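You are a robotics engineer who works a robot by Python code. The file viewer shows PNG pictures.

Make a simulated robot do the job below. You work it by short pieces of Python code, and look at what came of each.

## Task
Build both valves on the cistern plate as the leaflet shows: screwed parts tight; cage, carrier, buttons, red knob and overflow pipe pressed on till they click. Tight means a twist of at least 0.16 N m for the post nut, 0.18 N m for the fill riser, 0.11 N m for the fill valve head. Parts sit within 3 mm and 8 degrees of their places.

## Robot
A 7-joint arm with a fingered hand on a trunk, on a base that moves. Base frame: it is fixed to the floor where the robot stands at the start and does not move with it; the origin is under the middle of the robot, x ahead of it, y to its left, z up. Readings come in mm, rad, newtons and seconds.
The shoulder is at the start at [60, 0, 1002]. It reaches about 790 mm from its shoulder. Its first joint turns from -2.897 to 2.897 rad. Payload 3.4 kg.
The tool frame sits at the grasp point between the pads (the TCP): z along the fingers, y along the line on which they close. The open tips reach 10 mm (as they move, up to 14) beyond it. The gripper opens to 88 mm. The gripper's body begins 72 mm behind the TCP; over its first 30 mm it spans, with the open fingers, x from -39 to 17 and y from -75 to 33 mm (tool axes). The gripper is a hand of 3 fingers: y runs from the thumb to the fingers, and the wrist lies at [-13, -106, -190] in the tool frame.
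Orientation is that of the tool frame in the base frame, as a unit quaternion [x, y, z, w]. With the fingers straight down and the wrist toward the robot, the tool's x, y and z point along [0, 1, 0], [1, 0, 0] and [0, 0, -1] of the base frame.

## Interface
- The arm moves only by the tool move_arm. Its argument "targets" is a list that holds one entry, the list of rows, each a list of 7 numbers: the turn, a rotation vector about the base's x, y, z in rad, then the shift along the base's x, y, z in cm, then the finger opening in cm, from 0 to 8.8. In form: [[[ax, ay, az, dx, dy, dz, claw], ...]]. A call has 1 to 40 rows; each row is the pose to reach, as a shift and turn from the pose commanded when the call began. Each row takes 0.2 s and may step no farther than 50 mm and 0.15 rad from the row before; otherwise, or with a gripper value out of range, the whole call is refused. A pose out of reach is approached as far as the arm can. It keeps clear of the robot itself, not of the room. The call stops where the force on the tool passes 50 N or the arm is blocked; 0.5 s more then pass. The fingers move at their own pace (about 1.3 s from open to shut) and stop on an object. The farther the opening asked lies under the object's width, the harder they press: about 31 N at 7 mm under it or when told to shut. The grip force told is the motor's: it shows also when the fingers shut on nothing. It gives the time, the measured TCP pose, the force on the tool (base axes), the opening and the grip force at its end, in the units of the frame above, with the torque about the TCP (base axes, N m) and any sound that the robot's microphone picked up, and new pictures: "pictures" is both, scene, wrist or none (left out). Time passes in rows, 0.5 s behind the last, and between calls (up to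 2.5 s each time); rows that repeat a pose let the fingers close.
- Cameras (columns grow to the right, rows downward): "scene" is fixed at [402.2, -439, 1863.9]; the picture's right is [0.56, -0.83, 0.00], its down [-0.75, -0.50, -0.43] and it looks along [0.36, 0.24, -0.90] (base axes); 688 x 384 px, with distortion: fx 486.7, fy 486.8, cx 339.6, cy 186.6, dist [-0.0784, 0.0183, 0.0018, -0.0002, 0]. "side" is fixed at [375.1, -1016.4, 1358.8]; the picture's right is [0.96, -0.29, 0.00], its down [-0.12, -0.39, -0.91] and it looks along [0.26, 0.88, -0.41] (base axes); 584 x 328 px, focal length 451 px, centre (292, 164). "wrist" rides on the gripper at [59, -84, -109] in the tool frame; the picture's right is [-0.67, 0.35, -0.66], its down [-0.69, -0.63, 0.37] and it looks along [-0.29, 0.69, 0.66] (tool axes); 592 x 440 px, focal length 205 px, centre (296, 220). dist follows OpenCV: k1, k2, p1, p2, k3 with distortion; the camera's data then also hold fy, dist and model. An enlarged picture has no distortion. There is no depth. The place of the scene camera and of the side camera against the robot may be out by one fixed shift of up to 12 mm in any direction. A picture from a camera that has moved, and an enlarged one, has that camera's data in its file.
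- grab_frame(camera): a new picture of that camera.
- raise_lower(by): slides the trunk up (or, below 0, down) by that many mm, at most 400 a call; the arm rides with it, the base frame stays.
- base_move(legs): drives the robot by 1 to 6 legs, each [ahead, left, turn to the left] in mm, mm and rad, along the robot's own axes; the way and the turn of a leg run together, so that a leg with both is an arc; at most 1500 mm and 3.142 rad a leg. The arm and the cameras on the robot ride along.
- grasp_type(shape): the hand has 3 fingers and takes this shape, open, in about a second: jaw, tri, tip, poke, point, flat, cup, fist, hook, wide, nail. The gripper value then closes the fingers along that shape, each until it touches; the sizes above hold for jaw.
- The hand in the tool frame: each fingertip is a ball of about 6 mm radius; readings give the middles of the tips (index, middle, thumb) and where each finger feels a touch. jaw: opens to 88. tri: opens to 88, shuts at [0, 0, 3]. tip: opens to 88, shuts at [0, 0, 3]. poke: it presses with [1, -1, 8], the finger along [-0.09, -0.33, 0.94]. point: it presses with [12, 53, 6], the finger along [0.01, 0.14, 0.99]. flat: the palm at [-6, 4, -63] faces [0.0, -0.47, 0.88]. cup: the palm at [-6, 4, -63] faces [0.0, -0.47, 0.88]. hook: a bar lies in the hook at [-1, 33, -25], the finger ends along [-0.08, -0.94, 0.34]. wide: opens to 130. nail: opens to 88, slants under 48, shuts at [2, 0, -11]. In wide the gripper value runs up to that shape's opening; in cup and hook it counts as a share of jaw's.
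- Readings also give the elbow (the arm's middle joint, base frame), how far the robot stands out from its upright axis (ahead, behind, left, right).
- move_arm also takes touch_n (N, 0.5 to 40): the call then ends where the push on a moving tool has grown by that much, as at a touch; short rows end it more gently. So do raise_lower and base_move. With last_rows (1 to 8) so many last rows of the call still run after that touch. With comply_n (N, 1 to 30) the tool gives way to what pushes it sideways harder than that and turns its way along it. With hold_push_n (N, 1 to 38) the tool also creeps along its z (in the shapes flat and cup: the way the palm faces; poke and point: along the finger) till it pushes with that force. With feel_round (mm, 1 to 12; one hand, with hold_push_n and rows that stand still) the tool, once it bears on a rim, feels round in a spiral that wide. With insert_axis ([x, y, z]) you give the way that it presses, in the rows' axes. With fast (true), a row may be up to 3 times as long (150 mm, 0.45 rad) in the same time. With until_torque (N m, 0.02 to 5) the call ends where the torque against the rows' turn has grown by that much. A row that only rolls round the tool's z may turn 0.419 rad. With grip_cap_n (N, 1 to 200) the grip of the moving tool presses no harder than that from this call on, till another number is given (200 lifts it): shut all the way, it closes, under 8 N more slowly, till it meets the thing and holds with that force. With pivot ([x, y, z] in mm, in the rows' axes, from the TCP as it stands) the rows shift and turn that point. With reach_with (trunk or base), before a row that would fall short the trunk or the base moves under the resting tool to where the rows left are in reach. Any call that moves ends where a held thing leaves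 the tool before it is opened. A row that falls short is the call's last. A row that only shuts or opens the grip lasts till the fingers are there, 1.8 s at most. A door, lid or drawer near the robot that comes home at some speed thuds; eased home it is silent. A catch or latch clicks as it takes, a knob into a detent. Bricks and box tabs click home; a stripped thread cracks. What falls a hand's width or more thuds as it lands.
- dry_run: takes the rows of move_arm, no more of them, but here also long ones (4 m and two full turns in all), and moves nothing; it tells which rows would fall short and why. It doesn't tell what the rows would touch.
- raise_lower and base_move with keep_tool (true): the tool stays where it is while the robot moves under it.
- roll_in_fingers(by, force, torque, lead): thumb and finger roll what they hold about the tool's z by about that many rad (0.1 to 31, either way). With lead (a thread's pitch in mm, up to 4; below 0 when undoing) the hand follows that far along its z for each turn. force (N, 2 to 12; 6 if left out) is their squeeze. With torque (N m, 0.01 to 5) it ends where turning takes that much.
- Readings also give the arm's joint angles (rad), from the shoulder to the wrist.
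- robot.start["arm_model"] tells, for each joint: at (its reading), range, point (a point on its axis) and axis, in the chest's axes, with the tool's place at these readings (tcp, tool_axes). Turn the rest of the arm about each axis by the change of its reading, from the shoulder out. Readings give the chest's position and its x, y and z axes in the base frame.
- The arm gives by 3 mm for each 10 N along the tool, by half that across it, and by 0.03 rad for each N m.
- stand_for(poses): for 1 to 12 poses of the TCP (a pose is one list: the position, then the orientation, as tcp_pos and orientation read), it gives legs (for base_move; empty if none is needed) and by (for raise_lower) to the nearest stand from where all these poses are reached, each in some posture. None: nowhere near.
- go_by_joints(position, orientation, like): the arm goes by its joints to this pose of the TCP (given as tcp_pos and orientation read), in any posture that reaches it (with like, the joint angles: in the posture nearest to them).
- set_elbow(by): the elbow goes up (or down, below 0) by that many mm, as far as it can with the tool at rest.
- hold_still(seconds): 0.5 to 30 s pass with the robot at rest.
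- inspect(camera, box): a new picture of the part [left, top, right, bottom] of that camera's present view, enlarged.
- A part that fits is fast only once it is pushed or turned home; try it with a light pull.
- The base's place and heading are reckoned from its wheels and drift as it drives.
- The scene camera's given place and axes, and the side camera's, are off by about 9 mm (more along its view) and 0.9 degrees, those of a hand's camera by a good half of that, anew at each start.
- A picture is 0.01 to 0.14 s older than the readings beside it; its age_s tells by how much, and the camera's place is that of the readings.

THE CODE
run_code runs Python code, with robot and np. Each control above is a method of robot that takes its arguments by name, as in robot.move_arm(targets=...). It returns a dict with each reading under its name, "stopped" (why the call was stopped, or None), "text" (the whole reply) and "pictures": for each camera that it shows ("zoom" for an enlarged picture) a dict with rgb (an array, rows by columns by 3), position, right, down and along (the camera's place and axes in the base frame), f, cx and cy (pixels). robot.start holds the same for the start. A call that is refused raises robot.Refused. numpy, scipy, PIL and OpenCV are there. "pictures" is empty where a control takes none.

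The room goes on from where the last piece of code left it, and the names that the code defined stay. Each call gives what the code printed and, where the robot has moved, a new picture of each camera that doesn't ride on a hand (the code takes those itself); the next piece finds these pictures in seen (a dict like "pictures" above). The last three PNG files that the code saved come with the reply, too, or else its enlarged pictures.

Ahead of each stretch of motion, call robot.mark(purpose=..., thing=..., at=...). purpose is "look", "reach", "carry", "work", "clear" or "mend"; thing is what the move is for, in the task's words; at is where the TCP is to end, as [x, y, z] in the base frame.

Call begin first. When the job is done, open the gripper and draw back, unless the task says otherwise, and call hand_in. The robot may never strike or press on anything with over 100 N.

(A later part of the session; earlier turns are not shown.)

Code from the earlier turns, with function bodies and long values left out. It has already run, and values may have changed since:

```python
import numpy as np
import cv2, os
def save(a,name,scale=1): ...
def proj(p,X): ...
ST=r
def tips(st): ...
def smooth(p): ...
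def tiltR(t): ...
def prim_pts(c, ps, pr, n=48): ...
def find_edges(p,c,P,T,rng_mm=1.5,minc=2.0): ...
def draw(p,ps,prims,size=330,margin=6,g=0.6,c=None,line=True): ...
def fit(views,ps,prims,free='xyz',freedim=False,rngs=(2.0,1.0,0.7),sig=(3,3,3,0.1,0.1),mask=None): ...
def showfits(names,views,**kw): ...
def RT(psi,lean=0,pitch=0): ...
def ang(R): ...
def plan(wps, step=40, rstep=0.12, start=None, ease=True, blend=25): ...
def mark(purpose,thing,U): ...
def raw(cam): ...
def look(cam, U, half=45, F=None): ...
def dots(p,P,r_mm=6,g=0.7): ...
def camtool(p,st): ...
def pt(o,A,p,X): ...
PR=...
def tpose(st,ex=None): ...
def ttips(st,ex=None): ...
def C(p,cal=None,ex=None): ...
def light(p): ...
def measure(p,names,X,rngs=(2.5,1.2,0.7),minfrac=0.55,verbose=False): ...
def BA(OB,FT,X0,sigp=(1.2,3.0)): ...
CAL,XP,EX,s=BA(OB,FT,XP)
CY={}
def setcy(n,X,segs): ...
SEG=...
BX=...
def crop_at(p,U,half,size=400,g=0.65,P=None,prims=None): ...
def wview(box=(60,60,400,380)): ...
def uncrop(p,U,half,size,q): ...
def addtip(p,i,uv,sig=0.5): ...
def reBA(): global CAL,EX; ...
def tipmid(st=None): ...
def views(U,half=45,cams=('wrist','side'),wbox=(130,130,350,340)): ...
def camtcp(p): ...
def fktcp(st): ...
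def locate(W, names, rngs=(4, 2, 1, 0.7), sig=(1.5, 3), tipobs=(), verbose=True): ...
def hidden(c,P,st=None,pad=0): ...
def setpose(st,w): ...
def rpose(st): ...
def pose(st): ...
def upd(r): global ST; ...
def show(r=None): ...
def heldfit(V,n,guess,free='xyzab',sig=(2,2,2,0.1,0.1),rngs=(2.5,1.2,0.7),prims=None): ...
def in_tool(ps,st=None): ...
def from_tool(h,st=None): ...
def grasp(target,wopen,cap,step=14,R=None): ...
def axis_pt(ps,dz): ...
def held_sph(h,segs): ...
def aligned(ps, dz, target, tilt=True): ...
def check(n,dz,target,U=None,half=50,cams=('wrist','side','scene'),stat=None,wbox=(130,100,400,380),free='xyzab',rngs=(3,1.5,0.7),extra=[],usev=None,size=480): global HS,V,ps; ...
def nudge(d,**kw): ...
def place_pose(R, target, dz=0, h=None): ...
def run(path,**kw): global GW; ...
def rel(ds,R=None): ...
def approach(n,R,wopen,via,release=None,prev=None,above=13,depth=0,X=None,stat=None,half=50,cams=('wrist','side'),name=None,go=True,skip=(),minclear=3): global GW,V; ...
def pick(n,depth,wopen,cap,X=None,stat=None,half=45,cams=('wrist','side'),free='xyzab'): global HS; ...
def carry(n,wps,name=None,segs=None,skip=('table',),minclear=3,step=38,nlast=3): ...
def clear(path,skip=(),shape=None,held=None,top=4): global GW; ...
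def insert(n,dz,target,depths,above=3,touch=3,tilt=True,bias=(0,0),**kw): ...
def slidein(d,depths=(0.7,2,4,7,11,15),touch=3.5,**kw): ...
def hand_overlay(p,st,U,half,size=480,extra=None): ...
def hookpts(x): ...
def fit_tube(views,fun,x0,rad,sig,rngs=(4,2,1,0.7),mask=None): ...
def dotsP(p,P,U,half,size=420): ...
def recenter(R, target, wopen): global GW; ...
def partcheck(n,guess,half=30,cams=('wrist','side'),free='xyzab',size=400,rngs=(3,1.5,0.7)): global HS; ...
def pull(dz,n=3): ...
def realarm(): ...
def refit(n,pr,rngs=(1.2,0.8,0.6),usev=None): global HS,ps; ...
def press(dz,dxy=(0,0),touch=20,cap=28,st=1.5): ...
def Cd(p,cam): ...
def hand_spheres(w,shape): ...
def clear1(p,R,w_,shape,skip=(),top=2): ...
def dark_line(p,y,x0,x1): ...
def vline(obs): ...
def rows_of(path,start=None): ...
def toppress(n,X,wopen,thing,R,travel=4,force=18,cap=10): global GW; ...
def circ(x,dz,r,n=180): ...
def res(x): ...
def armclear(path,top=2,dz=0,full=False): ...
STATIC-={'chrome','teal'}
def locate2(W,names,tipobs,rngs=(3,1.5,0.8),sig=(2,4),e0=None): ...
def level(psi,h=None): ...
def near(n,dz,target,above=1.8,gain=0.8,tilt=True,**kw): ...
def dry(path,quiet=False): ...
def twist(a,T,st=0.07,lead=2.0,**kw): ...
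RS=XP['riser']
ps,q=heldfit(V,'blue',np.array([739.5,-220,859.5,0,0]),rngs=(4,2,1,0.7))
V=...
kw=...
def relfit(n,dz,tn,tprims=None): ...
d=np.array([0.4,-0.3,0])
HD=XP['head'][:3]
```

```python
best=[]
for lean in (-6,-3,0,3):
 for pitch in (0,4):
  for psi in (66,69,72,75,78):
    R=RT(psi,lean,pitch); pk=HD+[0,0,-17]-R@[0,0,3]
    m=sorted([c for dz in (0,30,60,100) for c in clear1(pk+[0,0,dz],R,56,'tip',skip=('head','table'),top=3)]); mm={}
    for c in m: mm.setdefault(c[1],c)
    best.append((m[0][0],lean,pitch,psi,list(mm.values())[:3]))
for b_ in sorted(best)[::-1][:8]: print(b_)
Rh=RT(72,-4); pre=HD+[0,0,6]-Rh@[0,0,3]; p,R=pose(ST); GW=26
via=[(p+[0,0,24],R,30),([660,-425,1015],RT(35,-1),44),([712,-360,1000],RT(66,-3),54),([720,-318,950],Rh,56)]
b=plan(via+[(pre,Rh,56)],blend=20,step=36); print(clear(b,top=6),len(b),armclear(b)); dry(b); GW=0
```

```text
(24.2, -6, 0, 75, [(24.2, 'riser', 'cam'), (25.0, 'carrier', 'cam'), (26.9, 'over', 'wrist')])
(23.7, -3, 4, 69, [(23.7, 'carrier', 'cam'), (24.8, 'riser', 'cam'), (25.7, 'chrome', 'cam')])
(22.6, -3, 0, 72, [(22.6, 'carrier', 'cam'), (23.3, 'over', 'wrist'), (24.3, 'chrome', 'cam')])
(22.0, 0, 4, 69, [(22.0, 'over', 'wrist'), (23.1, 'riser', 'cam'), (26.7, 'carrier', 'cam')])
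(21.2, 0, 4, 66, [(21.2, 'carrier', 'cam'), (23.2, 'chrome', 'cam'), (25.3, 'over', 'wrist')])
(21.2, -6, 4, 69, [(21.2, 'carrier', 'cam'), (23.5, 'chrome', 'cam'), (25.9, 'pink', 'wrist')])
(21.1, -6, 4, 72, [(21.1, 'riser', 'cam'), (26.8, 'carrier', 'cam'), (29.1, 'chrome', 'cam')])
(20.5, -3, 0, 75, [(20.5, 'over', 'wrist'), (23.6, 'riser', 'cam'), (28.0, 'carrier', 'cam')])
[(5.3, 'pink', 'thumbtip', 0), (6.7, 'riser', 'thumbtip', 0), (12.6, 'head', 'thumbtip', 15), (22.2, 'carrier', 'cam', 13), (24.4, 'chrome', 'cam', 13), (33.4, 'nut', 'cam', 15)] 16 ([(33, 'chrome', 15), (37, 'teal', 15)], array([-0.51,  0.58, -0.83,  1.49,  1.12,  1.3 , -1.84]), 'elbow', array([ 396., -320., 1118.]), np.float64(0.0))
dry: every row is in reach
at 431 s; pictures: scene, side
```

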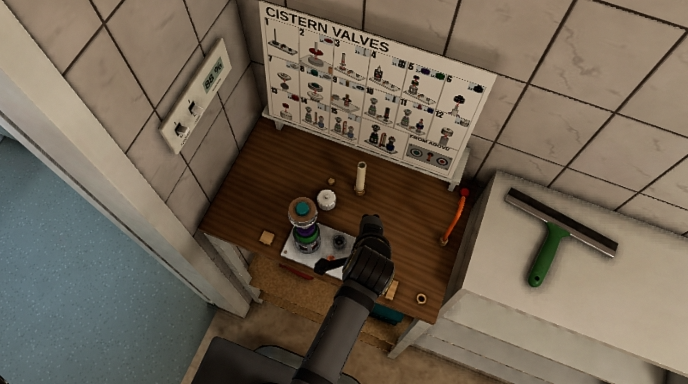

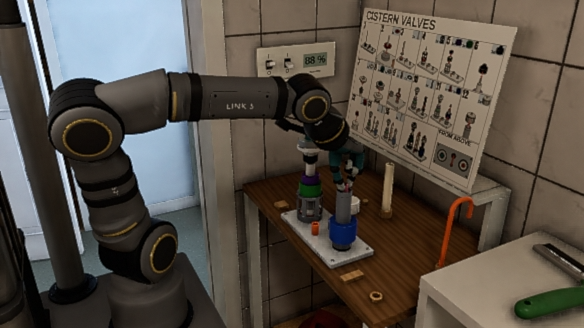

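```python
p,R=pose(ST); mark('clear','pink diaphragm',p+[0,0,24]); run([(p+[0,0,0.6],R,16),(p+[0,0,1.5],R,26)])
STATIC.add('pink'); Rh=RT(72,-4,1)
approach('head',Rh,56,[(p+[0,0,26],R,30),([660,-425,1015],RT(35,-1),44),([712,-360,1000],RT(66,-3),54),([720,-318,950],Rh,56)],above=6,name='fill valve head',stat=['head','over','sockO','post','peg'],half=50,cams=('wrist','side','scene'))
print(realarm())
Vv=[look('side',RS,25),look('scene',RS,25)]
a,_,q=fit(Vv,XP['pink'],[('c',0,5.5,'far'),('s',-8,-2,5.9)],free='xyz'); print('pink',a,q)
save(np.hstack([crop_at(v,RS,22,450,g=0.6,prims=[(a,PR['pink'][:2])]) for v in Vv]),'b.png')
```

```text
t 433.3 p [ 611.9 -446.1  970.8] rd [-0.4  0.8  0.3] ang [ 9.9  0.1 -0.9] F [ 0.5 -0.1  0. ] T [-0.   -0.01  0.  ] w 24.7 g 0.0 q [-0.64 -0.39 -0.8   1.97 -0.06  0.82 -0.34] joints allow a turn about the tool's z of: [2.618, -1.92]
   miss [-1.2 -0.9 -1.4]
[(6.4, 'pink', 'thumbtip', 0), (7.6, 'riser', 'thumbtip', 0), (12.1, 'head', 'thumbtip', 14), (24.0, 'carrier', 'cam', 13)] 15
t 436.9 p [ 722.6 -314.3  866.1] rd [-1.   1.1 -0.1] ang [72.  -3.7 -1. ] F [-0.2 -1.1 -0.9] T [-0.02 -0.03 -0.01] w 57.1 g 0.1 q [-0.56  0.62 -0.92  1.48  1.2   1.36 -1.87] joints allow a turn about the tool's z of: [3.316, -1.047]
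   miss [2.4 1.  2. ]
locate [-0.3  0.8 -2.1 12.6 -0.1  0.3] inl 119 166 med 0.24 ['head', 'over', 'peg', 'sockO']
tips [[733.2, -281.6, 860.8], [711.8, -346.8, 859.0]] part [ 720.4 -315.3  855.1]
(array([ 401., -311., 1112.]), array([ 689., -418., 1053.]), [(31, 'chrome', 0), (35, 'teal', 0)])
pink [ 611.30381839 -444.58150207  969.84535021    0.            0.        ] (0.12, 115, 115)
at 437 s; pictures: scene, side, a.png, b.png
```

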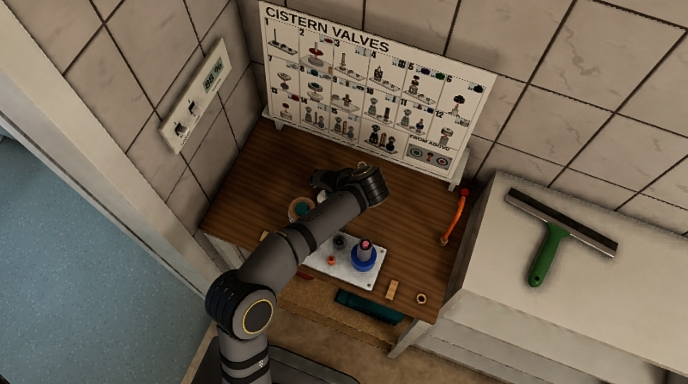

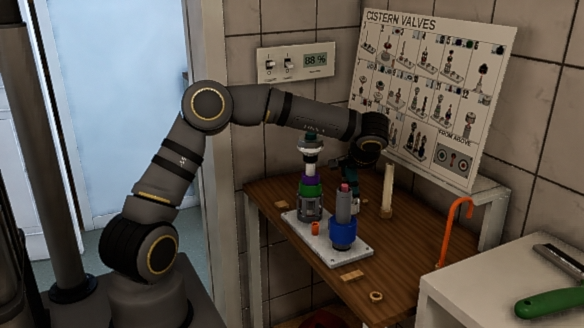

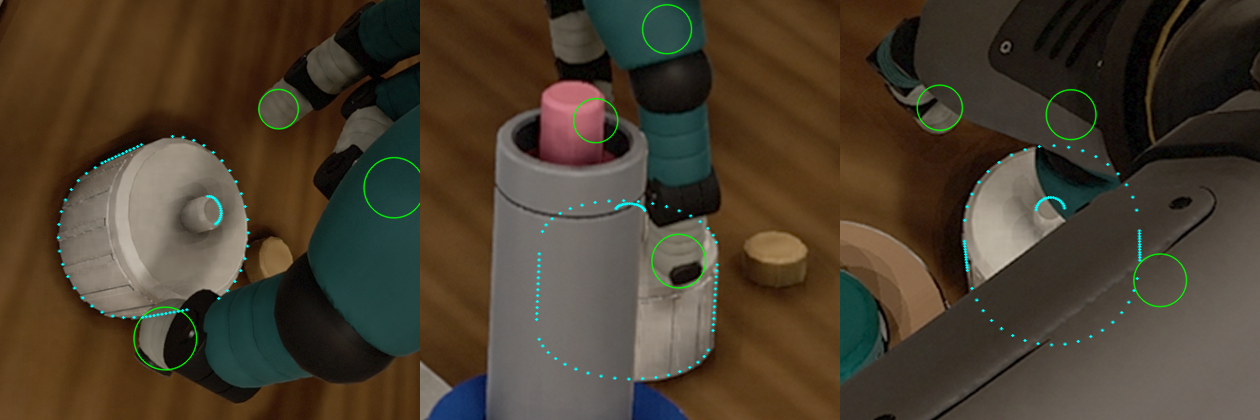

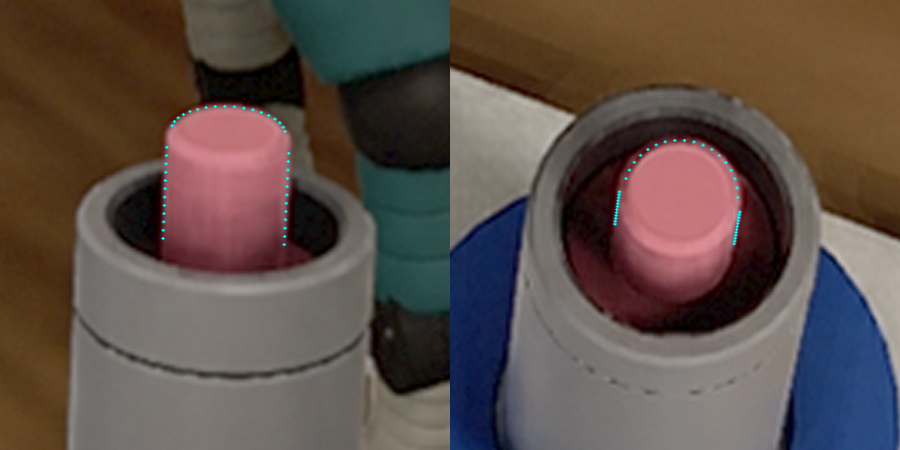

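```python
XP['pink']=np.array([611.3,-444.6,969.85])
pick('head',16,54,12,X=HD+[0.7,0.3,0],stat=['over','sockO','post','peg'],half=45,cams=('wrist','scene')); print(ttips(ST).round(1),realarm())
```

```text
shift [ -1.4  -0.8 -20.8]
t 439.8 p [ 720.9 -316.5  844.2] rd [-0.6  2.1  0.6] ang [71.9 -3.7 -1.1] F [-0.   0.1 -0.1] T [-0.02  0.01 -0.02] w 35.8 g 11.9 q [-0.55  0.64 -0.9   1.53  1.22  1.32 -1.92] touch: [[0.5, 19.9, 2.4], -, [0.3, -21.9, 2.1]] joints allow a turn about the tool's z of: [3.491, -1.047]
   miss [-0.3 -1.5 -1.1]
locate [-1.1  1.3 -0.5 -0.2 -0.1  8.5] inl 43 56 med 0.18 ['over', 'sockO']
held [ 721.296 -315.1    854.334    0.053    0.034] (0.16, 86, 124) target-point [-0.18  0.11  0.78]
in tool [ -2.    0.8 -10.5] [-0.105  0.068 -0.992] [[0.6, 22.6, 3.0], [-7.3, -3.2, -46.0], [-0.8, -26.0, 1.8]]
[[ 726.3 -293.6  841.1]
 [ 722.7 -320.5  890. ]
 [ 712.9 -340.3  841.5]] (array([ 405., -310., 1109.]), array([ 687., -419., 1032.]), [(21, 'chrome', 0), (28, 'teal', 0)])
at 440 s; pictures: scene, side, a.png
```

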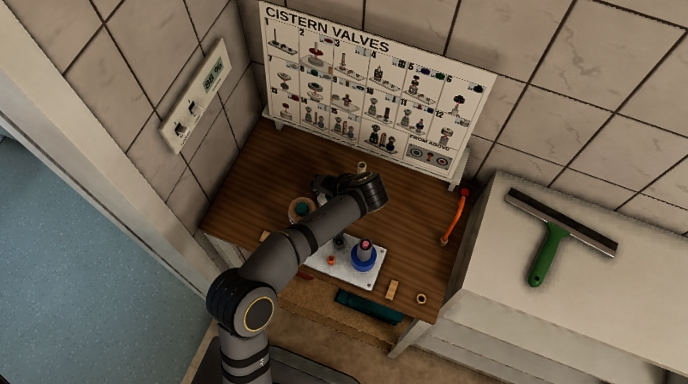

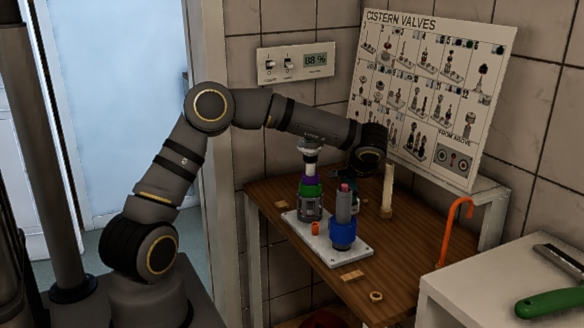

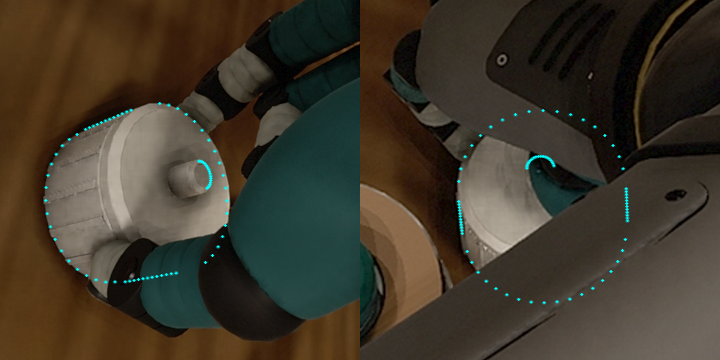

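```python
HS=in_tool(np.r_[720.3,-315.6,855.1,0,0]); p,R=pose(ST); Rp=level(26); endp=place_pose(Rp,[RS[0],RS[1],977],-34)
wps=[([720,-317,945],R),([712,-355,1000],level(66)),([660,-425,1014],level(40)),(endp+[3,2,5],Rp),(endp,Rp)]
pa=plan(wps,blend=18,step=36); print(armclear(pa)[0],ang(Rp))
if dry(pa) and carry('head',wps,name='fill valve head',step=36):
    kw=dict(U=RS+[0,0,22],half=45,stat=['riser','blue','sockO','sockR','over'],wbox=(60,60,400,380),cams=('wrist','side'),size=600,extra=['riser'])
    check('head',-34,RS,**kw)
```

```text
[(30, 'chrome', 0), (35, 'teal', 0)] [26.  -3.7 -1.1]
dry: every row is in reach
[(23.2, 'peg', 'held', 0), (24.8, 'carrier', 'cam', 1), (24.8, 'pink', 'held', 9), (25.5, 'riser', 'cam', 0)] 13 [(24.8, 'carrier', 'cam', 1), (25.4, 'pink', 'thumbtip', 12)]
t 443.0 p [ 609.5 -443.   997.3] rd [-0.2  0.4  1.1] ang [26.5 -3.8 -1.1] F [ 0.4 -0.3 -0.3] T [-0.02  0.02 -0.02] w 35.7 g 11.9 q [-0.74 -0.39 -0.89  1.85  0.05  0.96 -0.7 ] touch: [[-0.2, 19.3, 2.9], -, [0.1, -22.5, 1.8]] joints allow a turn about the tool's z of: [2.793, -1.571]
   miss [-1.9  0.9 -2.3]
locate [0.  0.4 0.8 1.5 4.5 0.4] inl 446 523 med 0.21 ['blue', 'over', 'riser', 'sockO', 'sockR']
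held [ 608.757 -444.028 1009.223   -0.003   -0.032] (0.2, 120, 158) target-point [  2.64  -1.55 -15.74]
at 443 s; pictures: scene, side, a.png
```

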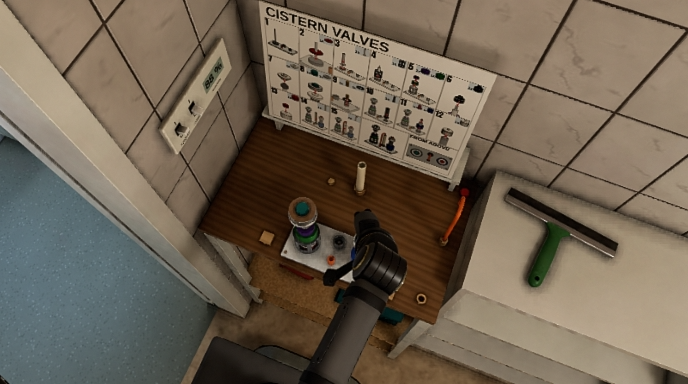

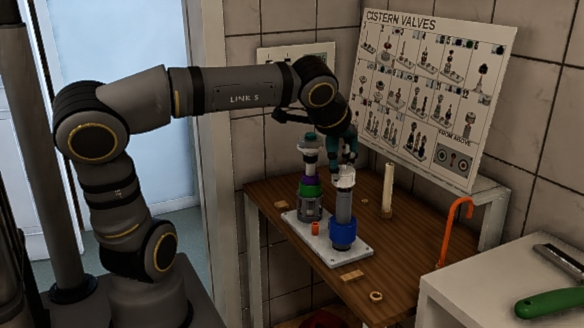

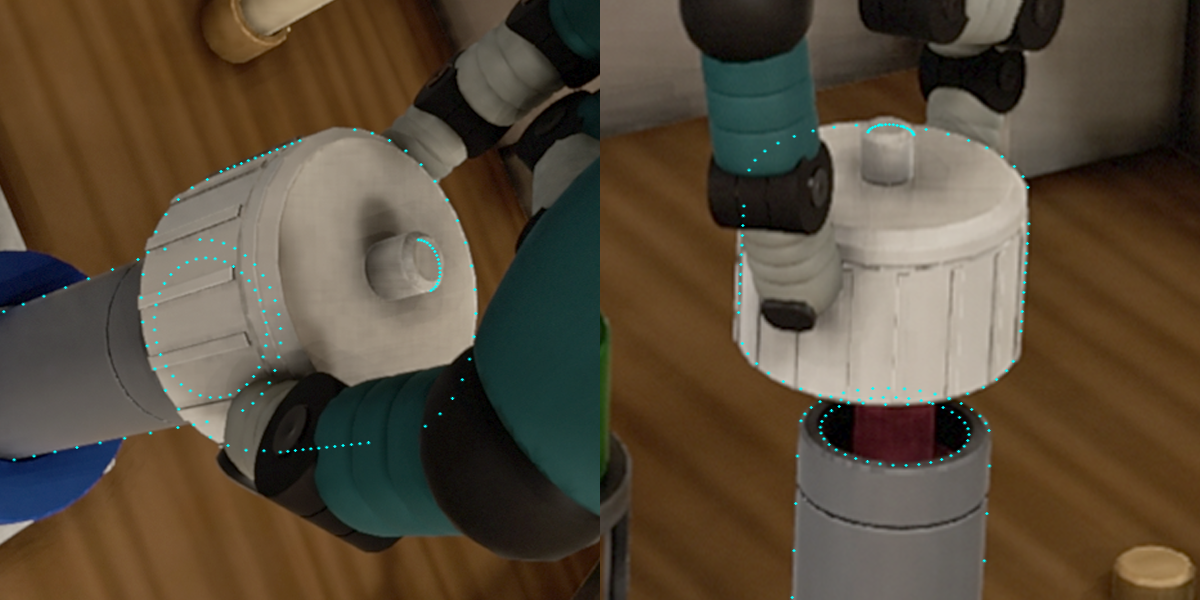

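```python
ps0=ps.copy(); ps=ps+[-0.4,0,0.8,0,0.02]
refit('head',[('c',0,3.3,'far'),('s',-7,-2,3.9),('c',-9.3,20.6,'far'),('s',-32,-15,21.4),('c',-34.8,21,'near'),('c',-8.6,3.9,'near')],rngs=(1.6,1.0,0.7,0.5))
print((RS-axis_pt(ps,PR['head'][4][1])).round(2))
save(np.hstack([crop_at(v,RS+[0,0,28],38,700,prims=[(ps,PR['head'])]) for v in V]),'a.png')
```

```text
[ 608.669 -443.452 1010.141   -0.01    -0.007] (0.07, 275, 290) [['c', 0.0, 3.6, 'far'], ['s', -7.0, -2.0, 4.0], ['c', -8.3, 19.7, 'far'], ['s', -32.0, -15.0, 21.1], ['c', -35.3, 20.9, 'near'], ['c', -8.1, 3.4, 'near']]
[  2.49  -1.29 -15.36]
at 443 s; pictures: a.png
```

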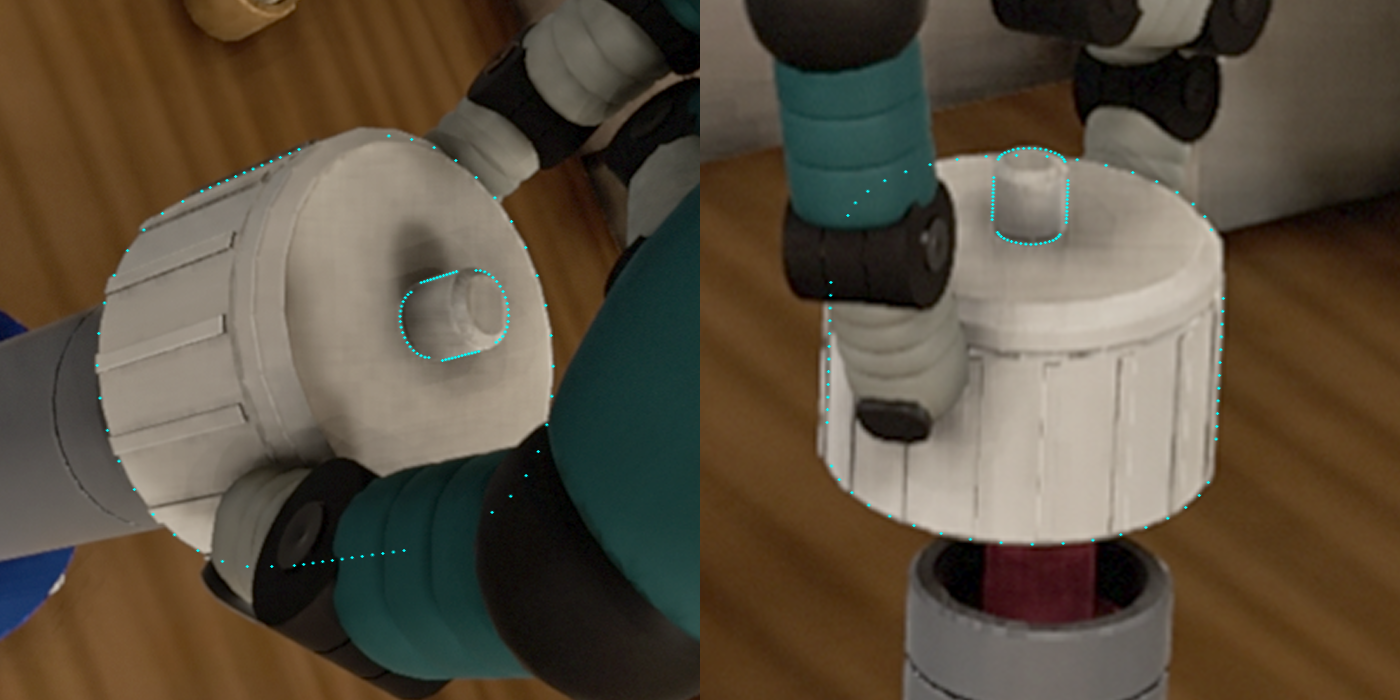

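```python
SEG['head']=[(21.3,-35.3,-8),(4,-8,0)]; HZ=-35.3
mark('carry','fill valve head',RS+[0,0,18]); kw['U']=RS+[0,0,10]
near('head',HZ,RS,above=2.2,gain=0.65,tilt=False,**kw)
```

```text
t 443.9 p [ 612.2 -443.3  986.2] rd [-1.   0.3 -1.3] ang [26.5 -3.7 -0.9] F [-0.  -1.  -0.8] T [ 0.   -0.04  0.  ] w 35.7 g 11.9 q [-0.75 -0.38 -0.92  1.88  0.06  0.93 -0.72] touch: [[-0.3, 20.4, 3.1], -, [0.2, -22.5, 2.7]] joints allow a turn about the tool's z of: [2.793, -1.745]
   miss [1.1 0.6 2. ]
locate [-0.1  0.  -0.8  1.8  1.4  1.5] inl 438 516 med 0.2 ['blue', 'over', 'riser', 'sockO', 'sockR']
held [ 611.527 -444.164  997.8      0.005   -0.008] (0.13, 241, 282) target-point [ 0.15 -0.63 -3.  ]
at 444 s; pictures: scene, side, a.png
```

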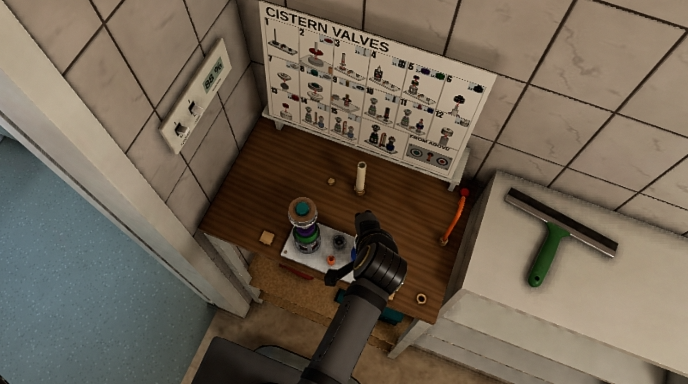

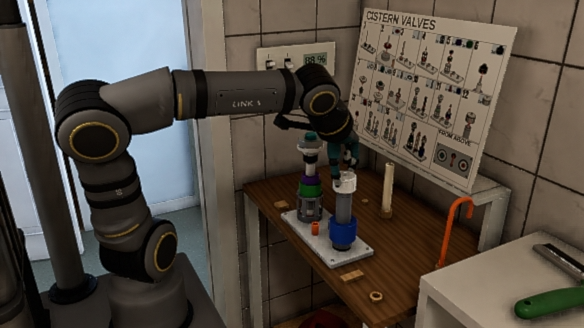

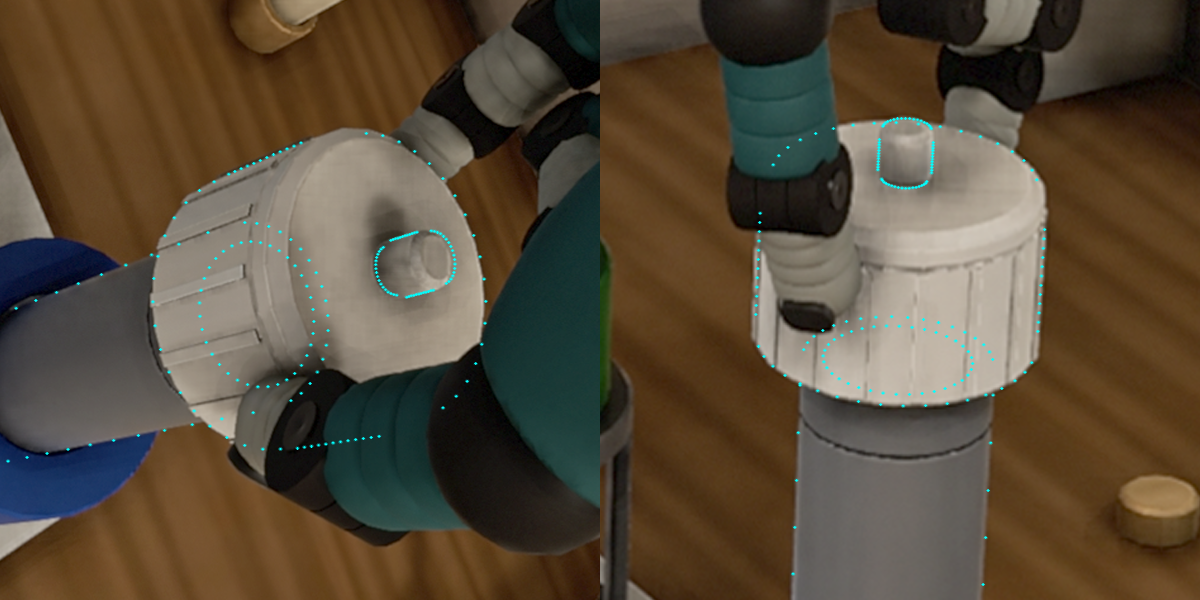

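```python
d=np.array([0.2,-0.45,0])
r=run(rel([d+[0,0,-z] for z in (0.8,2,3.2,4.5,6,8,10,12,14,16)]),touch_n=3)
check('head',HZ,RS,**kw); print(HS)
```

```text
t 446.0 p [ 610.6 -444.   978.6] rd [1.6 1.5 0.1] ang [26.6 -3.8 -0.9] F [-1.4 -0.8  1.2] T [0.04 0.02 0.03] w 35.7 g 12.3 q [-0.75 -0.38 -0.92  1.9   0.07  0.91 -0.73] touch: [[0.8, 18.8, 2.6], -, [0.5, -21.9, 1.7]] joints allow a turn about the tool's z of: [2.967, -1.745] stopped in row 8: the force on the tool changed by as much as was asked; the commanded pose now lies on the row's line, as far along as the tool got
   miss [-1.8 -0.3  8.4]
locate [ 1.7  0.7 -0.   2.4  2.5 -0.6] inl 443 509 med 0.19 ['blue', 'over', 'riser', 'sockO', 'sockR']
held [ 611.847 -444.39   990.796   -0.005    0.001] (0.07, 253, 281) target-point [-0.52 -0.06  4.  ]
(array([ -1.47661998,  -0.78598226, -12.13820779]), array([-0.06019629,  0.0100763 , -0.9981357 ]))
at 446 s; pictures: scene, side, a.png
```

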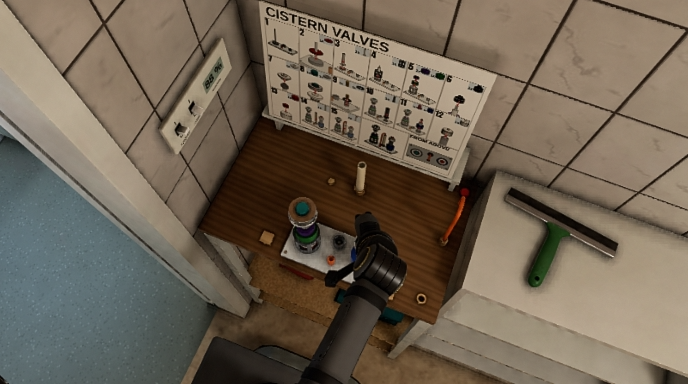

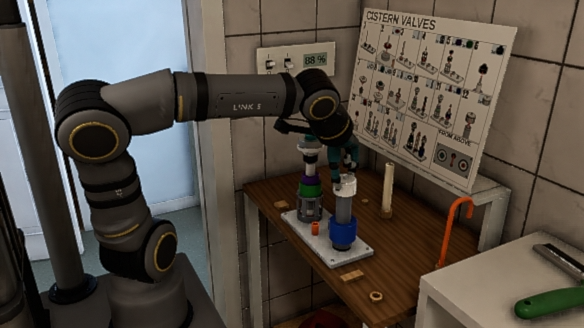

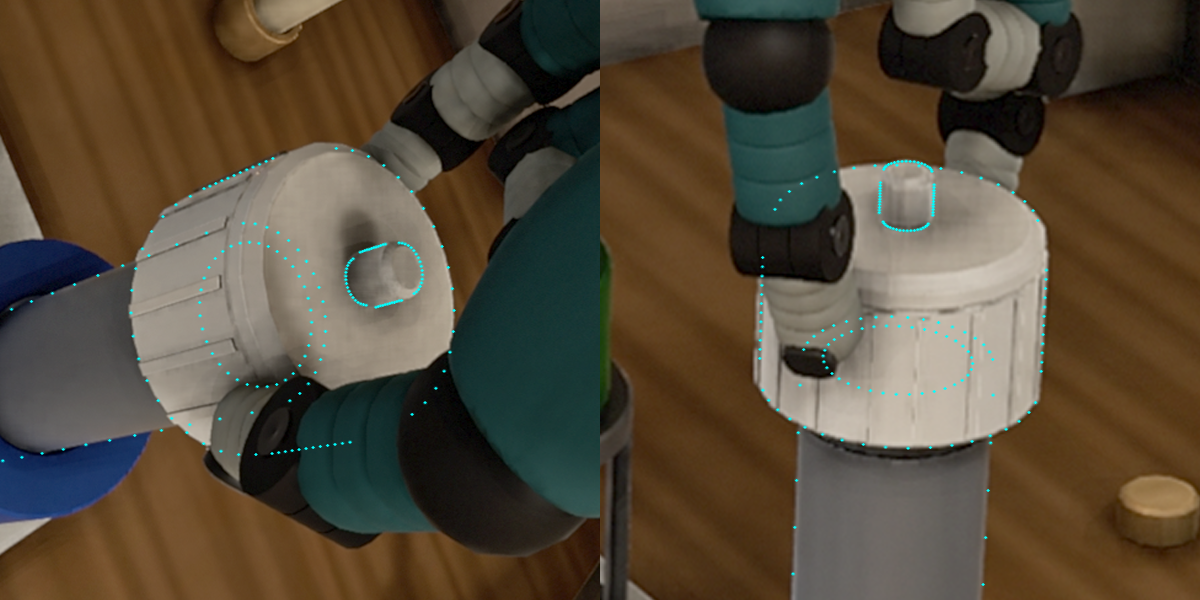

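```python
mark('work','fill valve head',[RS[0],RS[1],971])
recenter(RT(26),np.array([611.6,-444.4,974.0]),48)
partcheck('head',ps[:3].copy(),half=40,size=500); print(HS)
```

```text
t 447.7 p [ 610.9 -444.5  976.9] rd [1.  0.9 0.5] ang [25.9 -0.1 -0.1] F [ 0.1 -0.  -0.3] T [-0.01  0.02 -0.03] w 46.9 g 0.1 q [-0.79 -0.36 -0.99  1.87  0.13  0.95 -0.74] joints allow a turn about the tool's z of: [2.793, -1.571]
   miss [ 1.1  0.6 -0.1]
locate [ 0.3  0.2 -0.4  2.5 -0.5  0.9] inl 474 571 med 0.2 ['blue', 'over', 'pink', 'post', 'riser', 'sockO', 'sockR']
held [ 611.755 -444.504  990.79    -0.001    0.002] (0.11, 250, 270) target-point [0.09 0.11 0.01]
(array([ -0.37286785,   0.42438917, -14.33308769]), array([ 0.00355719,  0.00291447, -0.99998943]))
at 448 s; pictures: scene, side, a.png
```

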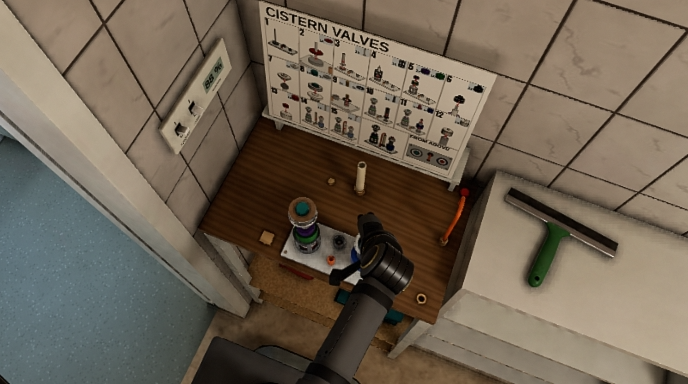

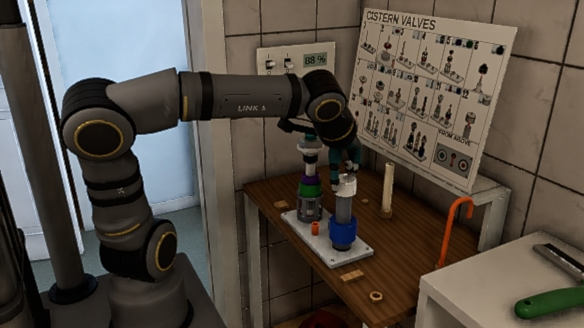

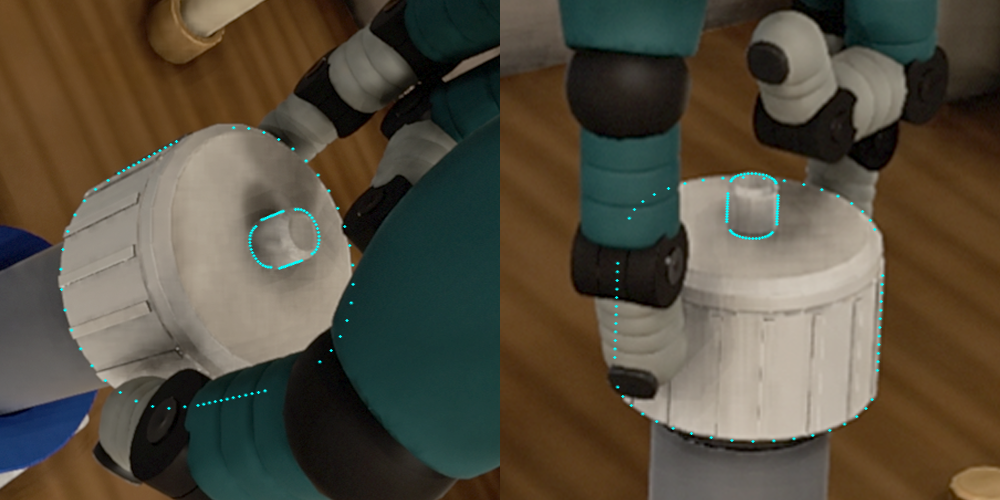

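```python
r=upd(robot.roll_in_fingers(by=13,force=10,torque=0.17,lead=2.0)); GW=ST['width']; print(r['text'][-200:])
partcheck('head',np.r_[611.7,-444.5,987.],half=40,size=500); print(HS)
```

```text
t 491.8 p [ 611.7 -443.9  973.1] rd [-0.9  0.5  0.3] ang [25.8 -0.  -0.2] F [0.4 0.2 0.2] T [ 0.02 -0.04  0.  ] w 40.9 g 0.1 q [-0.78 -0.36 -0.99  1.88  0.13  0.94 -0.74] fingers rolled: 13.055 strokes: 21
s out: [468.0, 277.0, 268.0, 273.0]
chest position: [254.8, -334.6, 911.1]
chest axes: [[0.9777, 0.2098, 0.0006], [-0.2098, 0.9777, -0.0003], [-0.0006, 0.0001, 1.0]]
fingers rolled: 13.055
strokes: 21
locate [-0.3  0.4  0.2  0.9  1.7  1.9] inl 477 579 med 0.2 ['blue', 'over', 'pink', 'post', 'riser', 'sockO', 'sockR']
held [ 611.848 -444.451  985.32    -0.004   -0.001] (0.08, 257, 273) target-point [-0.15 -0.05  1.68]
(array([ -0.99041046,   0.02826291, -12.03660107]), array([ 0.00162902, -0.00258564, -0.99999533]))
at 492 s; pictures: scene, side, a.png
```

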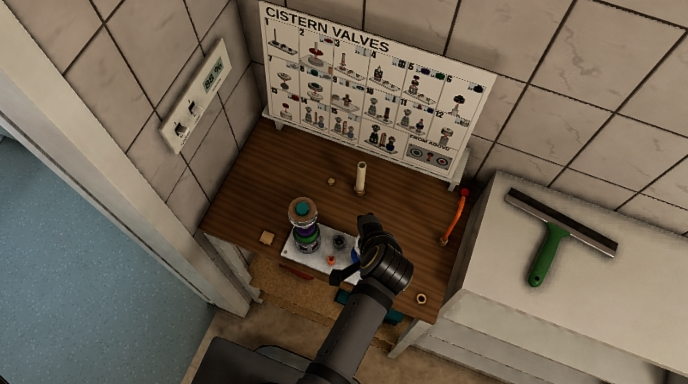

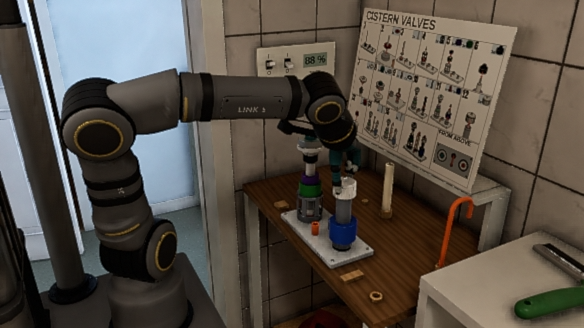

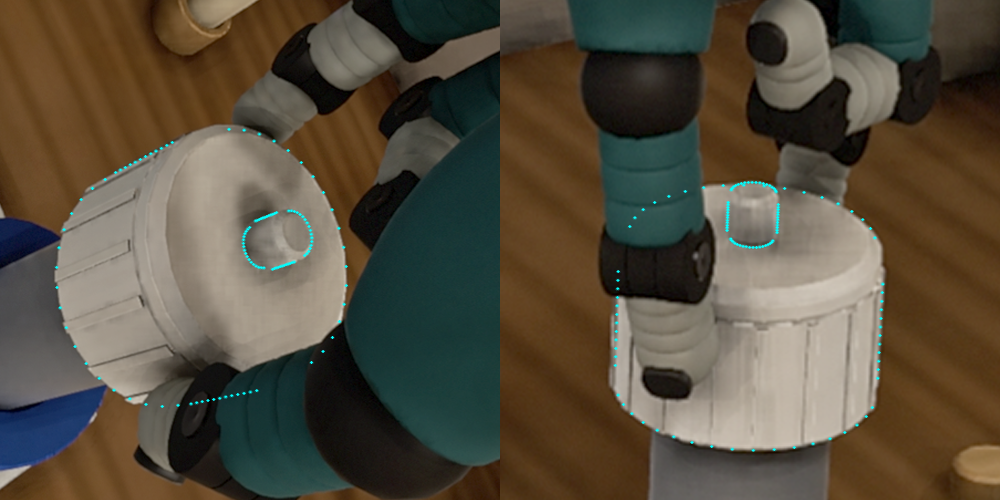

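```python
r=upd(robot.roll_in_fingers(by=2.5,force=11,torque=0.17,lead=2.6)); GW=ST['width']; print(r['stopped'],r['text'][-200:])
partcheck('head',np.r_[611.7,-444.5,984.7],half=40,size=500); print(HS)
```

```text
t 500.9 p [ 611.2 -444.1  972.5] rd [-1.4  0.4 -0.9] ang [25.9 -0.  -0.3] F [-1.2 -0.2 -0.1] T [0.01 0.01 0.03] w 43.8 g 0.1 q [-0.78 -0.36 -0.99  1.89  0.13  0.94 -0.75] fingers rolled: 1.553 strokes: 3 stopped: the twist at the wrist rose to the torque asked for
the twist at the wrist rose to the torque asked for  -334.6, 911.1]
chest axes: [[0.9777, 0.2098, 0.0006], [-0.2098, 0.9777, -0.0003], [-0.0006, 0.0001, 1.0]]
fingers rolled: 1.553
strokes: 3
stopped: the twist at the wrist rose to the torque asked for
locate [ 0.1  0.4 -0.6 -0.   2.7  0.6] inl 484 592 med 0.21 ['blue', 'over', 'pink', 'post', 'riser', 'sockO', 'sockR']
held [ 611.74  -444.441  984.787   -0.005    0.002] (0.1, 251, 270) target-point [-0.04 -0.06 -0.09]
(array([ -0.81948641,   0.09827792, -12.91503707]), array([ 0.00418369, -0.00077247, -0.99999095]))
at 501 s; pictures: scene, side, a.png
```

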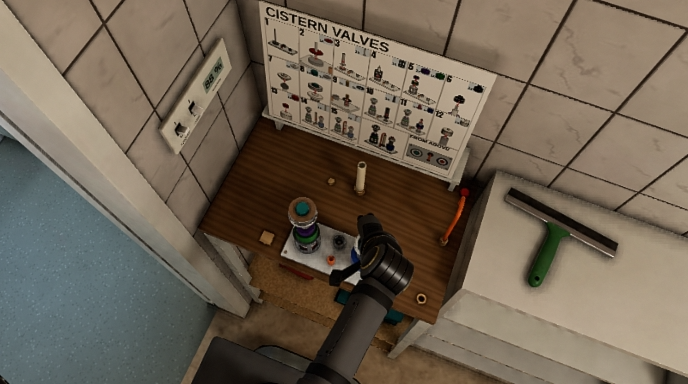

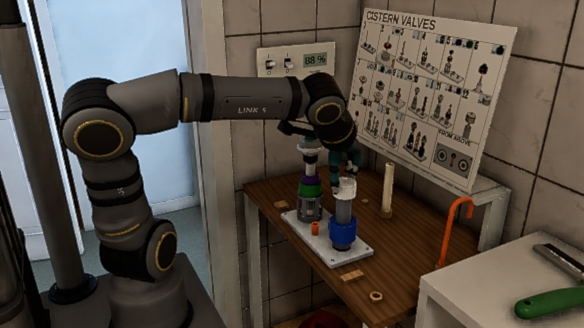

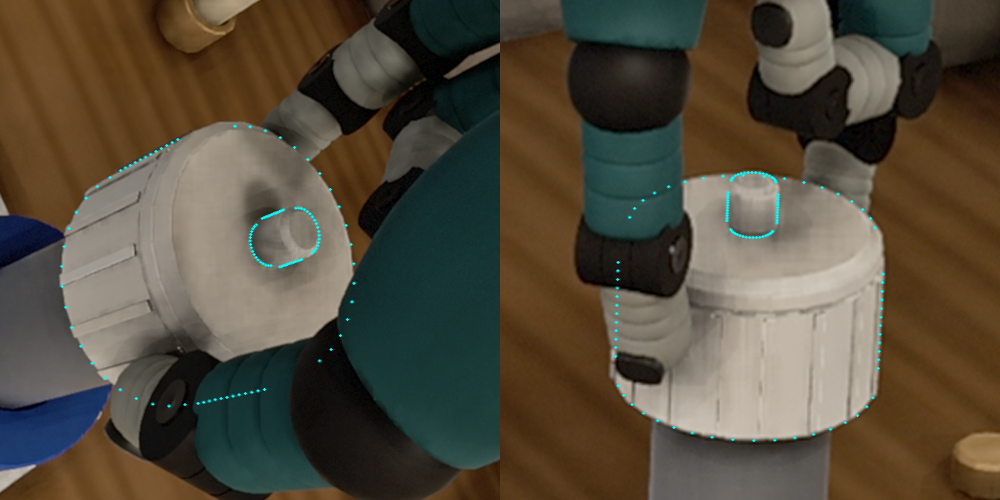

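```python
p,R=pose(ST); run([(p,R,0)],grip_cap_n=20)
r=twist(0.6,0.155,st=0.05); print(r['text'])
partcheck('head',np.r_[611.7,-444.5,984.7],half=40,size=500)
```

```text
t 502.4 p [ 610.1 -444.1  971.8] rd [-0.6  1.  -0.4] ang [26.  -0.1 -0.2] F [-0.1  0.4  0. ] T [0.  0.  0.1] w 32.7 g 20.5 q [-0.79 -0.36 -0.99  1.89  0.13  0.94 -0.75] touch: [[-1.2, 20.7, 3.3], -, [0.4, -20.9, 2.7]] joints allow a turn about the tool's z of: [2.793, -1.745]
   miss [-1.2 -0.  -0.6]
[(6.7, 'riser', 'indextip', 11), (11.1, 'pink', 'indextip', 11)]
dry: every row is in reach
t 503.5 p [ 611.7 -441.8  972.7] rd [-0.4  0.7 -0.5] ang [20.4 -0.  -0.3] F [-1.7  2.5 -0.2] T [ 0.07 -0.02  0.23] w 31.4 g 19.3 q [-0.7  -0.36 -0.9   1.92  0.09  0.89 -0.62] touch: [[-1.0, 20.1, 2.9], -, [-3.2, -20.8, 1.9]] joints allow a turn about the tool's z of: [2.793, -1.745] stopped in row 4: the torque grew by the amount asked; the commanded pose is now the measured one
   miss [1.6 2.4 1.1]
clock: 503.5
tcp_pos: [687.1, -309.9, 972.2]
orientation: [0.485, 0.875, 0.003, 0.001]
ft_force: [-2.2, 2.1, -0.2]
wrist_torque: [0.07, -0.01, 0.23]
width: 31.4
grasp_force: 19.3
shape: tip
fingertips: [[-0.6, 22.8, 3.8], [-7.2, -2.2, -48.6], [-3.4, -25.5, 1.5]]
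touch: [[-1.0, 20.1, 2.9], -, [-3.2, -20.8, 1.9]]
joint angles: [-0.705, -0.36, -0.899, 1.922, 0.086, 0.892, -0.623]
elbow: [292.8, -393.3, 1164.9]
joints allow a turn about the tool's z of: [2.793, -1.745]
trunk travel left (down, up): [-386.0, 204.0]
robot x, y, heading: [258.5, -337.2, 0.209]
stands out: [468.0, 277.0, 268.0, 273.0]
chest position: [254.6, -334.4, 911.1]
chest axes: [[0.9778, 0.2098, 0.0008], [-0.2098, 0.9778, -0.0005], [-0.0009, 0.0003, 1.0]]
stopped in row 4: the torque grew by the amount asked; the commanded pose is now the measured one
locate [-0.5 -0.2 -0.6  0.5  3.7  0.8] inl 474 561 med 0.23 ['blue', 'over', 'pink', 'post', 'riser', 'sockO', 'sockR']
held [ 611.978 -444.296  984.79    -0.005    0.003] (0.09, 263, 276) target-point [-0.28 -0.2  -0.09]
at 504 s; pictures: scene, side, a.png
```

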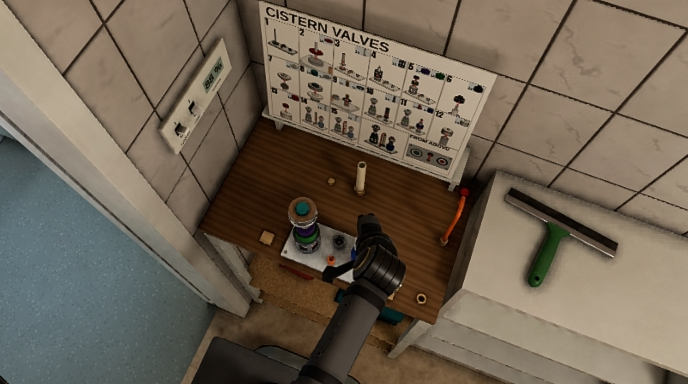

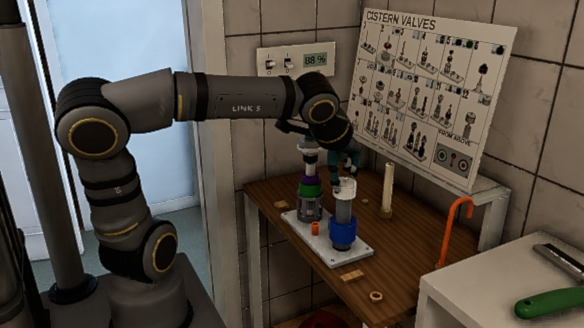

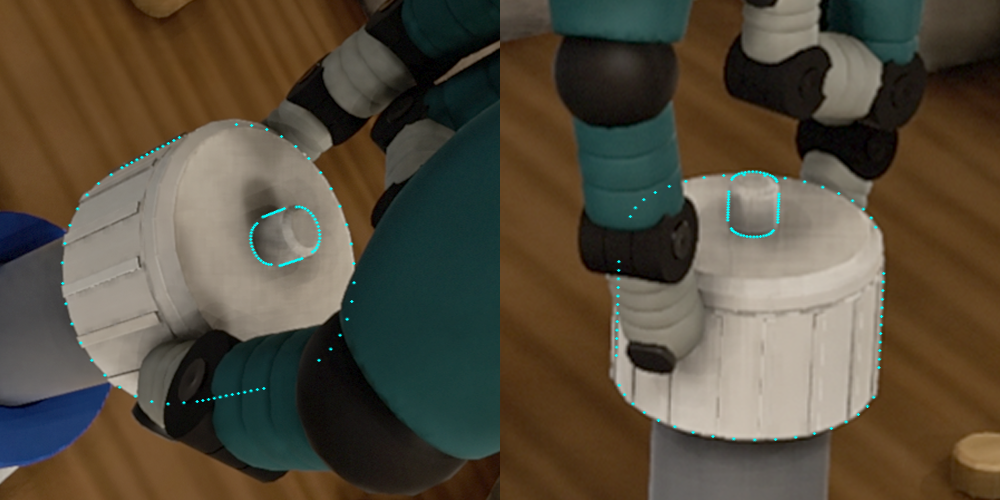

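```python
XP['head']=np.array([611.8,-444.4,984.8]); setcy('head',XP['head'],SEG['head']); STATIC.add('head'); STATIC.discard('pink'); CY.pop('pink',None)
KN=np.array([852,-602,838.]); Sk=look('scene',[[760,-700,900],[900,-560,820],[760,-560,980],[900,-700,900]],30)
PR['knob']=[('c',0,10,'far'),('c',-2,12,'far2'),('s',-16,-3,12),('c',-18,11.8,'near')]
def boxlines(im,p,U,half,size,names,col=(255,255,0)):
    c=C(p); ctr=proj(c,U); s=size/2/(half*c['f']/((np.array(U)-c['position'])@c['along']))
    for n in names:
        lo,hi=np.array(BX[n][0],float),np.array(BX[n][1],float); lo=np.maximum(lo,[0,-900,820]); hi=np.minimum(hi,[2000,-400,1100])
        for ax in range(3):
            for i in range(4):
                a=lo.copy(); o=[k for k in range(3) if k!=ax]; a[o[0]]=(lo,hi)[i&1][o[0]]; a[o[1]]=(lo,hi)[i>>1][o[1]]; b=a.copy(); b[ax]=hi[ax]
                q=(proj(c,np.linspace(a,b,40))-ctr)*s+size/2
                for x,y in q:
                    if 0<=x<size and 0<=y<size: cv2.circle(im,(int(x),int(y)),1,col,-1)
    return im
U=np.array([835,-610,880.]); im=crop_at(Sk,U,110,1000,g=0.55,prims=[(KN,PR['knob'])]); save(boxlines(im,Sk,U,110,1000,['unit','shelf','legR']),'a.png')
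save(crop_at(Sk,KN+[0,0,-8],25,600,g=0.55),'b.png')
```

```text
at 504 s; pictures: a.png, b.png
```

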